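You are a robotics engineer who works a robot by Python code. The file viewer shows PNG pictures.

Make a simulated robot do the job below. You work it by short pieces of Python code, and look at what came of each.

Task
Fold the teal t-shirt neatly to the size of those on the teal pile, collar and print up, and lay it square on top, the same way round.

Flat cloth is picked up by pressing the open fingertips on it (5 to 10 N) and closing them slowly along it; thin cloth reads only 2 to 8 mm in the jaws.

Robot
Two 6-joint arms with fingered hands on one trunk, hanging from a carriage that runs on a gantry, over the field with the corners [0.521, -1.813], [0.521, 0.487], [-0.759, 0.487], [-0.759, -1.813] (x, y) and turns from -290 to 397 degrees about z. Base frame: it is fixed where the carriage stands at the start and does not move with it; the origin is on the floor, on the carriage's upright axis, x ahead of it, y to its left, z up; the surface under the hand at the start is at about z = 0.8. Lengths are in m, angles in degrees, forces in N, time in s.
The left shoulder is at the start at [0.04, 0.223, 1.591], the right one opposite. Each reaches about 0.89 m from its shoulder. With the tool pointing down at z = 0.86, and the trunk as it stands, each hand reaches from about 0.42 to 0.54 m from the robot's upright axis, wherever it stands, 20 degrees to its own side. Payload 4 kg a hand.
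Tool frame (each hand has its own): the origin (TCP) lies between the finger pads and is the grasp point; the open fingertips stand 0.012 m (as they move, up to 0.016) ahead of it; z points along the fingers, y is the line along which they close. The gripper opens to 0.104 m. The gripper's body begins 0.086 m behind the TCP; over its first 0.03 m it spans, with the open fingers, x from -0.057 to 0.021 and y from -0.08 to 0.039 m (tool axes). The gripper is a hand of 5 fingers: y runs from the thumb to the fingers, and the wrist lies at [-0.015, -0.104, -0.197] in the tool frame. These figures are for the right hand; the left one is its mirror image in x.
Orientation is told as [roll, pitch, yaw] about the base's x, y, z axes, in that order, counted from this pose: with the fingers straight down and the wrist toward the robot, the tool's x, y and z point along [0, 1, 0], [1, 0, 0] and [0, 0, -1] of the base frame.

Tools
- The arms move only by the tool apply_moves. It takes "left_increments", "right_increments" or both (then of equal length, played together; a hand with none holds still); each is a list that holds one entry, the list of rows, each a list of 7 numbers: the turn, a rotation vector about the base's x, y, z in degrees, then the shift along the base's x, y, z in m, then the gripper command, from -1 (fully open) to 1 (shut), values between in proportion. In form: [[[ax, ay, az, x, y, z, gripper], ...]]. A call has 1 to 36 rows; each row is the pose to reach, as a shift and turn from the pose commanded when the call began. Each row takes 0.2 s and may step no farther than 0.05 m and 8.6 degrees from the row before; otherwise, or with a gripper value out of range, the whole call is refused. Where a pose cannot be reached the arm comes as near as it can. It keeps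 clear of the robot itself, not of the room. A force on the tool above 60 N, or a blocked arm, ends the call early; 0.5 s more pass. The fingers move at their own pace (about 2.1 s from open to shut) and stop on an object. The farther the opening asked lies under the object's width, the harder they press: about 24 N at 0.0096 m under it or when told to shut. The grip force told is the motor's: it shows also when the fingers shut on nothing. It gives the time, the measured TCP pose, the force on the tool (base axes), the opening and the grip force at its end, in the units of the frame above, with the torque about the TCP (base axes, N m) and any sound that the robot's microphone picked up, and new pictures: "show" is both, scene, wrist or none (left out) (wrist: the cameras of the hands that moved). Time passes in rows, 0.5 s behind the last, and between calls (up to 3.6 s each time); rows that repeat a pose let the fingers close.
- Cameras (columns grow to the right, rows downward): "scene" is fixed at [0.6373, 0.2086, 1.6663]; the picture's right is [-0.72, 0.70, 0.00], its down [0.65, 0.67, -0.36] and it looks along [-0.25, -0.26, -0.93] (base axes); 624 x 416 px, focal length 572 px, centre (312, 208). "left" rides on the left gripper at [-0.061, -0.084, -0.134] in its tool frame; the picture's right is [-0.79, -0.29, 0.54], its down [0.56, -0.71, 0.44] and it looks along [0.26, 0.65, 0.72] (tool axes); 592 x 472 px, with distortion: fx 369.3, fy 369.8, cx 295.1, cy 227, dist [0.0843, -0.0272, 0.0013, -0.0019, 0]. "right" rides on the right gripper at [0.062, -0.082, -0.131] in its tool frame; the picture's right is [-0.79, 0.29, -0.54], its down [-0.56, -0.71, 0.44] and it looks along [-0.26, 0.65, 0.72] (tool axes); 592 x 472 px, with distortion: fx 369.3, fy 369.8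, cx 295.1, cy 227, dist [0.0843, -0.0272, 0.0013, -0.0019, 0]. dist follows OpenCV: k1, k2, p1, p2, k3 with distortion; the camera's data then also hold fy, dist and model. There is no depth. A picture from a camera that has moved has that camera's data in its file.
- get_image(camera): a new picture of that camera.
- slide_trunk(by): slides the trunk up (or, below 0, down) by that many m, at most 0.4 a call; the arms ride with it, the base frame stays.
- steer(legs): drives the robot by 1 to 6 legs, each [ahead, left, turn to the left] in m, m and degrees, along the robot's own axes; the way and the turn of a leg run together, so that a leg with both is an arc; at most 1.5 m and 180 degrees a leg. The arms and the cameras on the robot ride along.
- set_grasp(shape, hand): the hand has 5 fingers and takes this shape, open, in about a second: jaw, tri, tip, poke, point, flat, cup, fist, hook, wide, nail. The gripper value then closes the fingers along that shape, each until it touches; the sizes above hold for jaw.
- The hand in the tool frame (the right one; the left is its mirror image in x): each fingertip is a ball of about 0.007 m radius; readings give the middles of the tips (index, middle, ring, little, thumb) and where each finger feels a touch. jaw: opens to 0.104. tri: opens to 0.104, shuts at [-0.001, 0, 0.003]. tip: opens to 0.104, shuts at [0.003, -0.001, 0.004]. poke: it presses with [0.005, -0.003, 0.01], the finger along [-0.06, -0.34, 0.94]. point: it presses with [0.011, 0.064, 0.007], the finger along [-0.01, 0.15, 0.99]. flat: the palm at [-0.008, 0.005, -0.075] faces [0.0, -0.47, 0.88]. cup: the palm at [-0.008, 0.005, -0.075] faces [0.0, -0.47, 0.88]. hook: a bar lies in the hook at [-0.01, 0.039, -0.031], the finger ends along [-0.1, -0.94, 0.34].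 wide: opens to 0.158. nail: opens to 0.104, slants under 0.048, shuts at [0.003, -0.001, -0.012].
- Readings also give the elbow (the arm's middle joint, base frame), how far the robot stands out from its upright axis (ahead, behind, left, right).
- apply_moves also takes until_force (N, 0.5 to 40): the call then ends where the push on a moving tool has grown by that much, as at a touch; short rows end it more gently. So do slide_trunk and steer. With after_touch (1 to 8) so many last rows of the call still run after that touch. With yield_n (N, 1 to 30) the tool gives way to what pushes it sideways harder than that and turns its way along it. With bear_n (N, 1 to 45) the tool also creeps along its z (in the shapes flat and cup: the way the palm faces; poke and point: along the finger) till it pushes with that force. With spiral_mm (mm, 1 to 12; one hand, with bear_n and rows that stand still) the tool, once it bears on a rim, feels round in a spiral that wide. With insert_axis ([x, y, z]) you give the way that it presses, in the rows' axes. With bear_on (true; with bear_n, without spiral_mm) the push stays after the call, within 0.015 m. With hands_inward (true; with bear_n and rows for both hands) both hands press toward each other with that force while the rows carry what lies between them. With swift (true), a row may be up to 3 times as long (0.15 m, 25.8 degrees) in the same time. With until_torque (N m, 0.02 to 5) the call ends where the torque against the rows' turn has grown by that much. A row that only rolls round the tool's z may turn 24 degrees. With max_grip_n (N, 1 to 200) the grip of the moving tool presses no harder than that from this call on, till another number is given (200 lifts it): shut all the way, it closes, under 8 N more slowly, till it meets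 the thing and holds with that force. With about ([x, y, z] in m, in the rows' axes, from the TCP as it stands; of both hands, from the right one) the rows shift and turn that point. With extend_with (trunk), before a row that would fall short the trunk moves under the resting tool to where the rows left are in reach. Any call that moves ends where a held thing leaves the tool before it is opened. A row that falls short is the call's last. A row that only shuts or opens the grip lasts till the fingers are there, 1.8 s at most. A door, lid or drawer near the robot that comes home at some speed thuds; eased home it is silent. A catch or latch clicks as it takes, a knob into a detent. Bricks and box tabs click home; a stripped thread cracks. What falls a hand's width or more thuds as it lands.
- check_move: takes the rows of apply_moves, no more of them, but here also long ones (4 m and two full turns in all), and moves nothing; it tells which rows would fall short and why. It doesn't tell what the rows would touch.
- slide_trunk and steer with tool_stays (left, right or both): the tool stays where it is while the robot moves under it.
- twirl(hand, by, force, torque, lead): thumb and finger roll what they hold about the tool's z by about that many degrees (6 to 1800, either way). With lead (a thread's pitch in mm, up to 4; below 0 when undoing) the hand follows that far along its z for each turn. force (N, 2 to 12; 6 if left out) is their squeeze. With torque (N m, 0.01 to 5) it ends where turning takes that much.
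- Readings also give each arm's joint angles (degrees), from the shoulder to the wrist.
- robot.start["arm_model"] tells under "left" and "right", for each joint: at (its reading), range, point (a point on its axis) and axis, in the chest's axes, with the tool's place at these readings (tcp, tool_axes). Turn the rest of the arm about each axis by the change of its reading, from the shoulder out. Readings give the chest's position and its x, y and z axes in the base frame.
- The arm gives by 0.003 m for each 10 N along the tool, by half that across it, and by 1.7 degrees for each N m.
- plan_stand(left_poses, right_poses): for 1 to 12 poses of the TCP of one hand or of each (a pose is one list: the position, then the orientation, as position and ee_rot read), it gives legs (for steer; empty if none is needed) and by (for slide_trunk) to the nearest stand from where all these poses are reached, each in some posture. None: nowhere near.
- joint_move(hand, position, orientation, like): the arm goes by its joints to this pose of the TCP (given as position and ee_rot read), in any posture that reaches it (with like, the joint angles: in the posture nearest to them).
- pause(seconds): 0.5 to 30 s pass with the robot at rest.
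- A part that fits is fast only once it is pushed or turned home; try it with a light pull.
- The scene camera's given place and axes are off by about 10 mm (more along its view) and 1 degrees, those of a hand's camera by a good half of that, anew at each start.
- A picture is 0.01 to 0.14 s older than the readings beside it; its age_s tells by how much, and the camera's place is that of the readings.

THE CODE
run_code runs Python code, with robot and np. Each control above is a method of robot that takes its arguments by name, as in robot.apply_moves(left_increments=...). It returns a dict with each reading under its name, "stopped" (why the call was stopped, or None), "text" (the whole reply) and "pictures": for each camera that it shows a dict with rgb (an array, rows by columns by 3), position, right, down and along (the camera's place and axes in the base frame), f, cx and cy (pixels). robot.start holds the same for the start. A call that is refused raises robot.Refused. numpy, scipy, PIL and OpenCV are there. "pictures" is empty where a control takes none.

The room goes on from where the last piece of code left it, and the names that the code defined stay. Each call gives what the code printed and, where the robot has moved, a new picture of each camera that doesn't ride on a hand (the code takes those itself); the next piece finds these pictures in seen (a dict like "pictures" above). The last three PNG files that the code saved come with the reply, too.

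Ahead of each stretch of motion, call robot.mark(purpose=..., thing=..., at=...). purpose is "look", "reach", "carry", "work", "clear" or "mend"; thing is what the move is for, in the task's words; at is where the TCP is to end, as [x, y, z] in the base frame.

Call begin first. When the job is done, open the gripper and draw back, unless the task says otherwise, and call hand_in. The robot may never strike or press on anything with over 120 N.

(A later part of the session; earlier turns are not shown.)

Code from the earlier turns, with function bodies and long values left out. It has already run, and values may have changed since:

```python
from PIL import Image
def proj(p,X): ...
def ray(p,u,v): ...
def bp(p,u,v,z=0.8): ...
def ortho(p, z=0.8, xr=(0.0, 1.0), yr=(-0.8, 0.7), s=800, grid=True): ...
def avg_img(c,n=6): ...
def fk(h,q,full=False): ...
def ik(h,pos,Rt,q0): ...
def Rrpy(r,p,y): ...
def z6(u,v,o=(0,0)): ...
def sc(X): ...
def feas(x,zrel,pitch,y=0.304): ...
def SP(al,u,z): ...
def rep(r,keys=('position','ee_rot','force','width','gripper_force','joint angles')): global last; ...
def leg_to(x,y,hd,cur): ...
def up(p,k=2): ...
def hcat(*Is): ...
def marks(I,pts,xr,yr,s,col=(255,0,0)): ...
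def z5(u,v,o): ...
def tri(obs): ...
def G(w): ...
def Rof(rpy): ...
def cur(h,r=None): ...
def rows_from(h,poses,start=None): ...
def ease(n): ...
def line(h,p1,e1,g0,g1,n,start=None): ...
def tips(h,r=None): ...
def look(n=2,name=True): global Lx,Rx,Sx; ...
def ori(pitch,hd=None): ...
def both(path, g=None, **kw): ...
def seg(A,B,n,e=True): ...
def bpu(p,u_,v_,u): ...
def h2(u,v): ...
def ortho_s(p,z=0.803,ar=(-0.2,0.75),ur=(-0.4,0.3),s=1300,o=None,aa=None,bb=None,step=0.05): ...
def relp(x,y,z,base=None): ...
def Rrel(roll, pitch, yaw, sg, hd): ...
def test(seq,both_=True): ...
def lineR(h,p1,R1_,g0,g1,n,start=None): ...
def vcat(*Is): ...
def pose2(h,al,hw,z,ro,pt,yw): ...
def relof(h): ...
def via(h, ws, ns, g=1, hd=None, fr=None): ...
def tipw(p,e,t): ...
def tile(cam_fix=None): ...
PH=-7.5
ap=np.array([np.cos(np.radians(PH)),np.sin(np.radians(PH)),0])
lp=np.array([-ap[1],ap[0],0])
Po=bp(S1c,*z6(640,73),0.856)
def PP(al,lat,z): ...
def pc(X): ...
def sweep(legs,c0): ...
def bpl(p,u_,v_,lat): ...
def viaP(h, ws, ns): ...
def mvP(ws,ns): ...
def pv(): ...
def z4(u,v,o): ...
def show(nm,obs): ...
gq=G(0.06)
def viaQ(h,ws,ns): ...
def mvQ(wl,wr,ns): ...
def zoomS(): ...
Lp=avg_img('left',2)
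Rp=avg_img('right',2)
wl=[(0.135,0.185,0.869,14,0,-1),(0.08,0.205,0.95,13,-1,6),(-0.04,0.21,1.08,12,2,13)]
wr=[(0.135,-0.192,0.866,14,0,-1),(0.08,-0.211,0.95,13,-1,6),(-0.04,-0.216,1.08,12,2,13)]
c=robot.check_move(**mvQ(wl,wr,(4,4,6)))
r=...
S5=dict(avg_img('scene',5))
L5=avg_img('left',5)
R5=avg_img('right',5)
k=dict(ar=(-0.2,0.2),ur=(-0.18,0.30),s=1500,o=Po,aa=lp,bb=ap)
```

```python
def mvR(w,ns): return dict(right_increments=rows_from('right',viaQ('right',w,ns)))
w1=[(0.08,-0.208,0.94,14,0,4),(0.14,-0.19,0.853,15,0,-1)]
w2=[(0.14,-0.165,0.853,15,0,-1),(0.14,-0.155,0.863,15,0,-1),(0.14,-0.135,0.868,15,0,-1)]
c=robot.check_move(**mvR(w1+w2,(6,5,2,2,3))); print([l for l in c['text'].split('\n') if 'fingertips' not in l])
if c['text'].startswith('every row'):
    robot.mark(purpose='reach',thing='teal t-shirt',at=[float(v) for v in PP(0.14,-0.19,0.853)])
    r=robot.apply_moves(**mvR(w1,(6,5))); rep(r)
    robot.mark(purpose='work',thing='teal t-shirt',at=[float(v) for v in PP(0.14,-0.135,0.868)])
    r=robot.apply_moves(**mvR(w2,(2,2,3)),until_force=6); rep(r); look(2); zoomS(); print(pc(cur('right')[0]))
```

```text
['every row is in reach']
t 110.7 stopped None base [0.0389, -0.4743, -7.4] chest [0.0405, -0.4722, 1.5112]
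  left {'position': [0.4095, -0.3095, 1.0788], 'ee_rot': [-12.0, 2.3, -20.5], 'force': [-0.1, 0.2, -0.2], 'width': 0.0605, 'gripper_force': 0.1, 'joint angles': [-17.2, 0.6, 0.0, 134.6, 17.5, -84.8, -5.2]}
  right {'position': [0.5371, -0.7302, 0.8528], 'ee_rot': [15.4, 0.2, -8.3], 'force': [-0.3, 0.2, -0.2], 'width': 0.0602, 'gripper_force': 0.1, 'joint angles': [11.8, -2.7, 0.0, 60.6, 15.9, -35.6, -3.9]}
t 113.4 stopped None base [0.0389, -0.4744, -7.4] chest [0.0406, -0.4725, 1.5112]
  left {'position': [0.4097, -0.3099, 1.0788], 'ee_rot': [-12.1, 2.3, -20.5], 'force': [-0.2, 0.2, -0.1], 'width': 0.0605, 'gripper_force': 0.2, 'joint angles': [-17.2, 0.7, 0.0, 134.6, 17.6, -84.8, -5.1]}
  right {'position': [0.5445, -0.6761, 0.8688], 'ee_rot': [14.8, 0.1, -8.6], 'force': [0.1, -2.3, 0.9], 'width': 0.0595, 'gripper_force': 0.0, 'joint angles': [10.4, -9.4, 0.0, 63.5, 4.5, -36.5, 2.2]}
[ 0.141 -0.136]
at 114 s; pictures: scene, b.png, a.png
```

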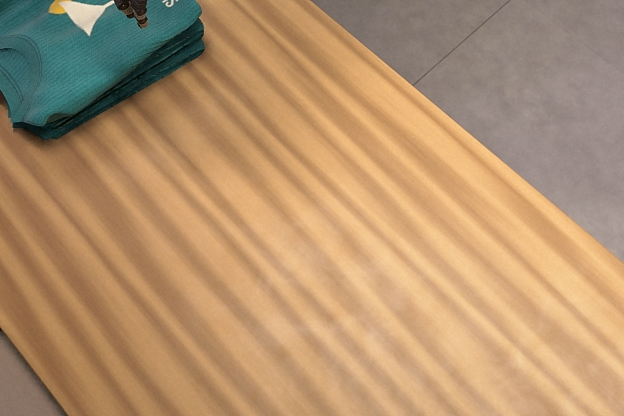

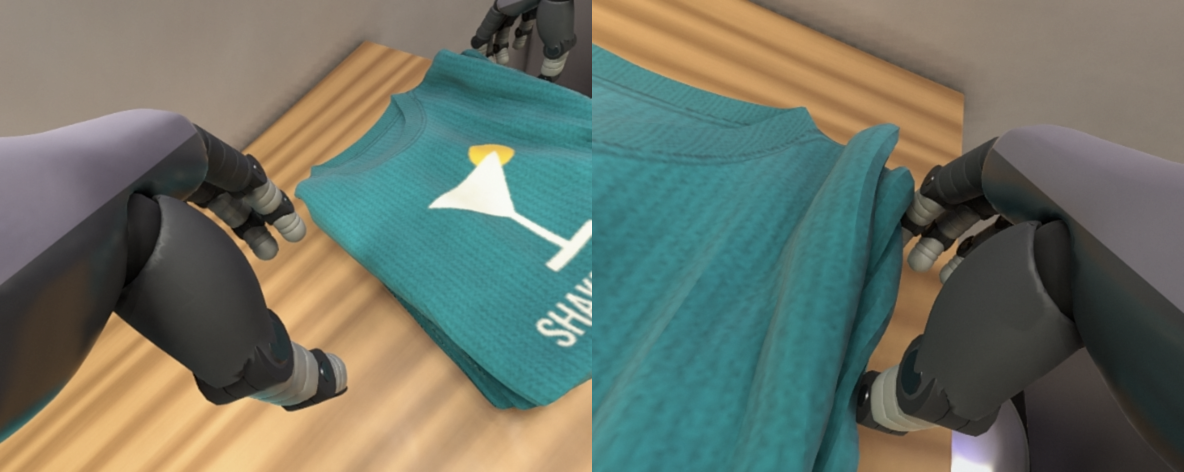

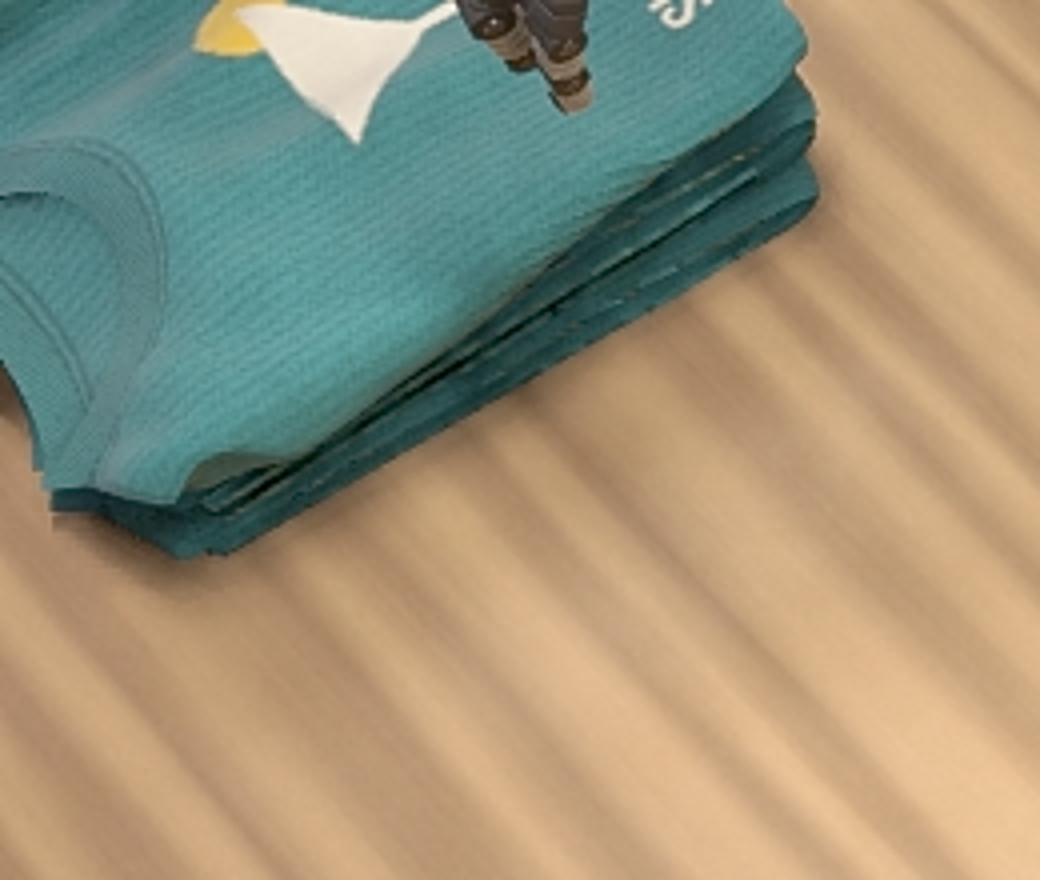

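```python
w3=[(0.14,-0.185,0.869,15,0,-1),(0.08,-0.208,0.95,13,-1,6),(-0.04,-0.216,1.08,12,2,13)]
robot.mark(purpose='clear',thing='teal t-shirt',at=[float(v) for v in PP(-0.04,-0.216,1.08)])
r=robot.apply_moves(**mvR(w3,(4,4,6))); rep(r)
S6=dict(avg_img('scene',5)); S6['cx']-=1.0; S6['cy']-=1.7; L6=avg_img('left',5); R6=avg_img('right',5)
hcat(Image.fromarray(L6['rgb'][30:430,272:592]).resize((640,800),Image.BICUBIC),Image.fromarray(R6['rgb'][30:430,0:320]).resize((640,800),Image.BICUBIC)).save('a.png')
im=S6['rgb'][:170,:240].astype(float); Image.fromarray((255*(im/255)**0.7).astype(np.uint8)).resize((1200,850),Image.BICUBIC).save('b.png')
hcat(ortho_s(L6,0.87,**k),ortho_s(R6,0.87,**k)).save('c.png')
```

```text
t 117.1 stopped None base [0.0389, -0.4743, -7.4] chest [0.0407, -0.4722, 1.5111]
  left {'position': [0.4097, -0.3094, 1.0789], 'ee_rot': [-12.1, 2.3, -20.5], 'force': [-0.1, 0.0, 0.2], 'width': 0.0605, 'gripper_force': 0.2, 'joint angles': [-17.2, 0.7, 0.0, 134.6, 17.6, -84.8, -5.1]}
  right {'position': [0.3547, -0.7308, 1.0799], 'ee_rot': [11.8, 1.9, 5.6], 'force': [0.1, 0.0, 0.0], 'width': 0.0595, 'gripper_force': 0.1, 'joint angles': [-18.3, 3.8, 0.0, 135.2, 19.1, -83.1, -2.9]}
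at 117 s; pictures: scene, a.png, b.png, c.png
```

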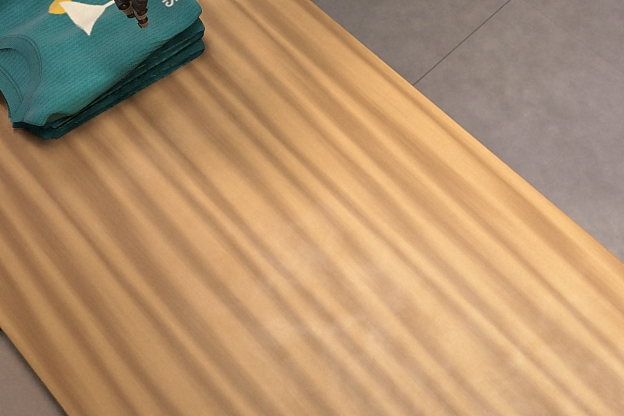

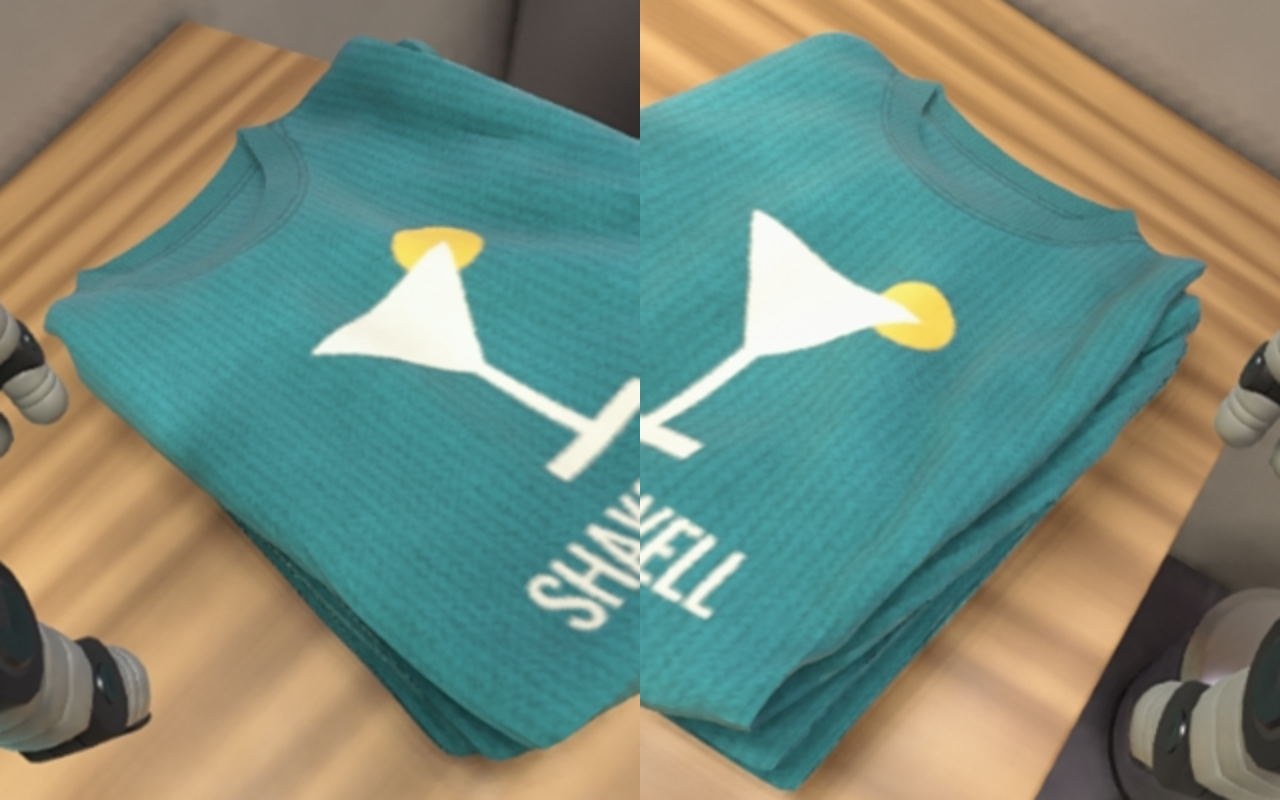

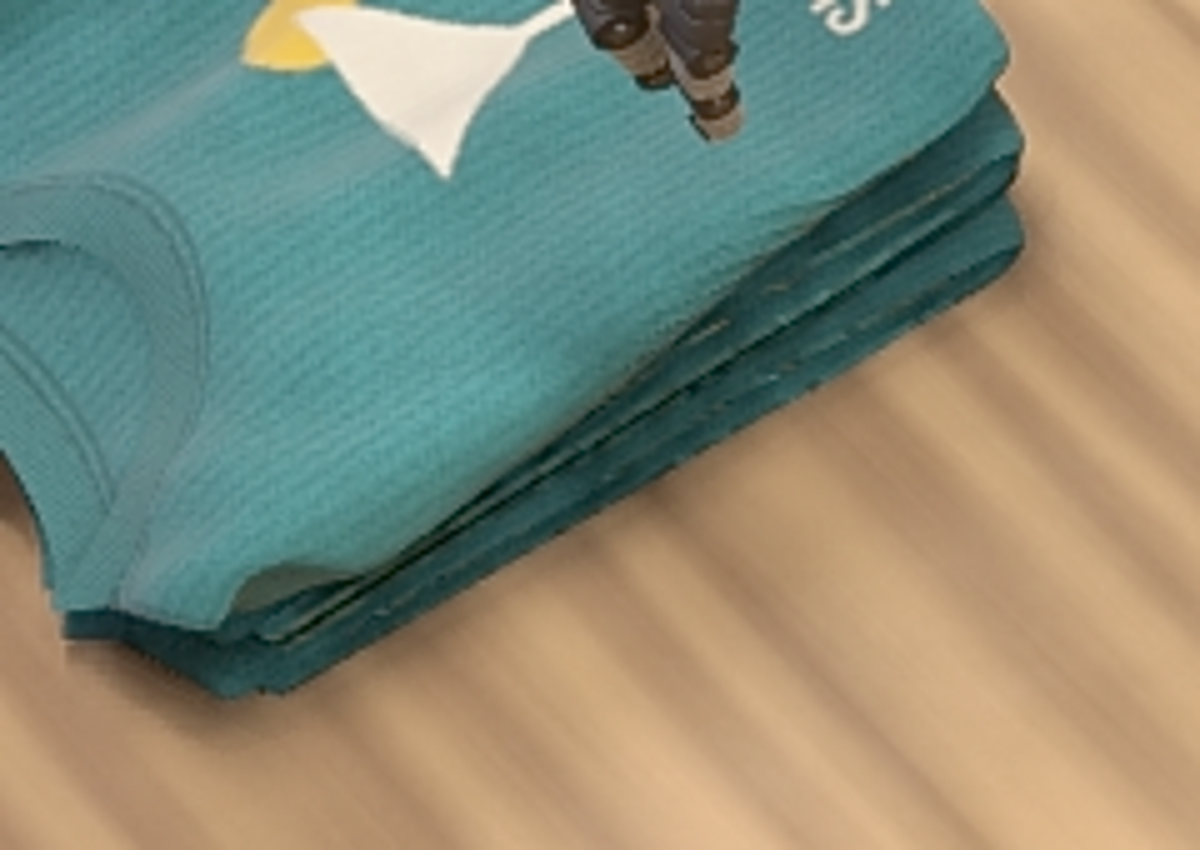

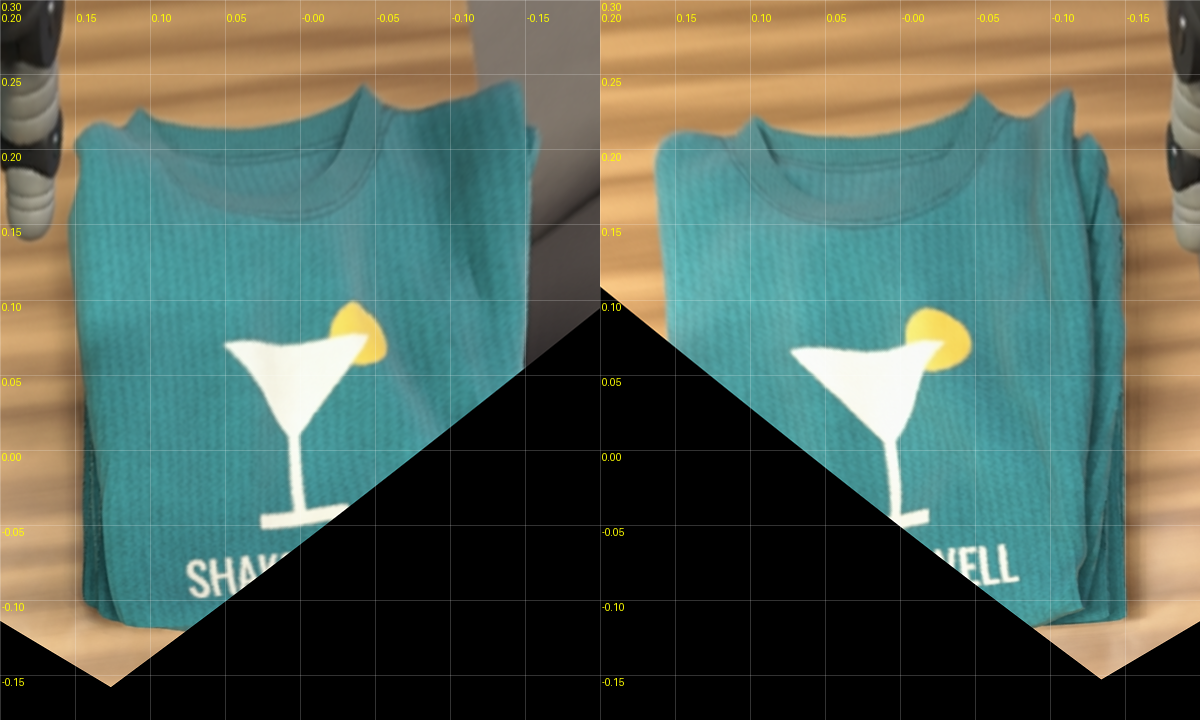

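```python
kw={h+'_increments':rows_from(h,lineR(h,PP(-0.04,sg*0.27,1.10),Rrel(4,0,5,sg,PH),gq,-1,6)) for h,sg in (('left',1),('right',-1))}
c=robot.check_move(**kw); print(c['text'].split('\n')[0])
if c['text'].startswith('every row'):
    robot.mark(purpose='clear',thing='teal t-shirt',at=[float(v) for v in PP(-0.04,0.27,1.10)])
    r=robot.apply_moves(**kw); rep(r); look(2)
```

```text
every row is in reach
t 118.7 stopped None base [0.0389, -0.4744, -7.4] chest [0.0406, -0.4723, 1.5112]
  left {'position': [0.4182, -0.2508, 1.0998], 'ee_rot': [-3.8, 0.0, -12.7], 'force': [0.1, 0.1, -0.2], 'width': 0.1018, 'gripper_force': 0.1, 'joint angles': [-20.3, 8.7, 0.0, 138.3, 11.2, -80.3, 3.4]}
  right {'position': [0.3484, -0.7852, 1.0998], 'ee_rot': [4.4, -0.1, -2.8], 'force': [0.3, 0.2, -0.1], 'width': 0.0998, 'gripper_force': 0.0, 'joint angles': [-21.4, 11.0, 0.0, 138.5, 12.1, -79.0, 6.3]}
at 119 s; pictures: scene, b.png, a.png
```

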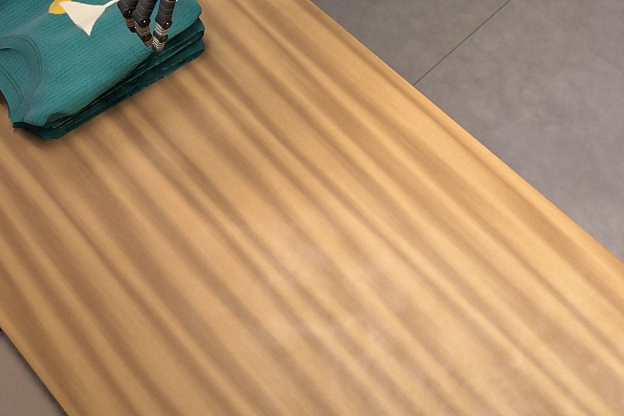

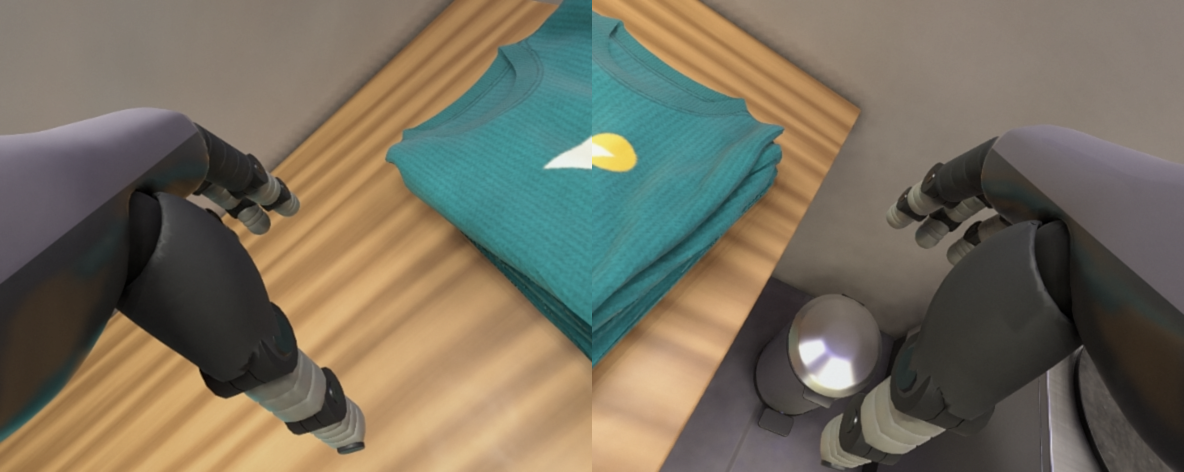

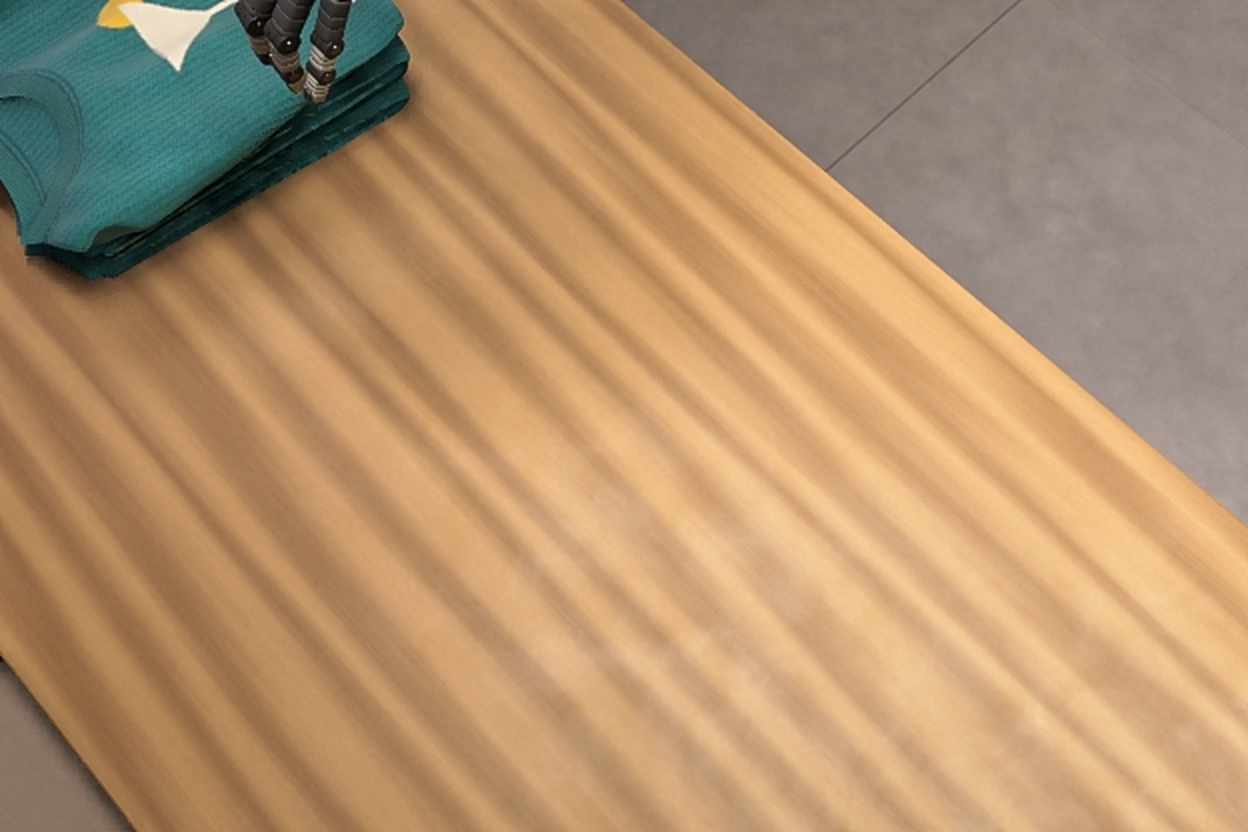

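Request:
hand_in()

```text
Handed in.
```

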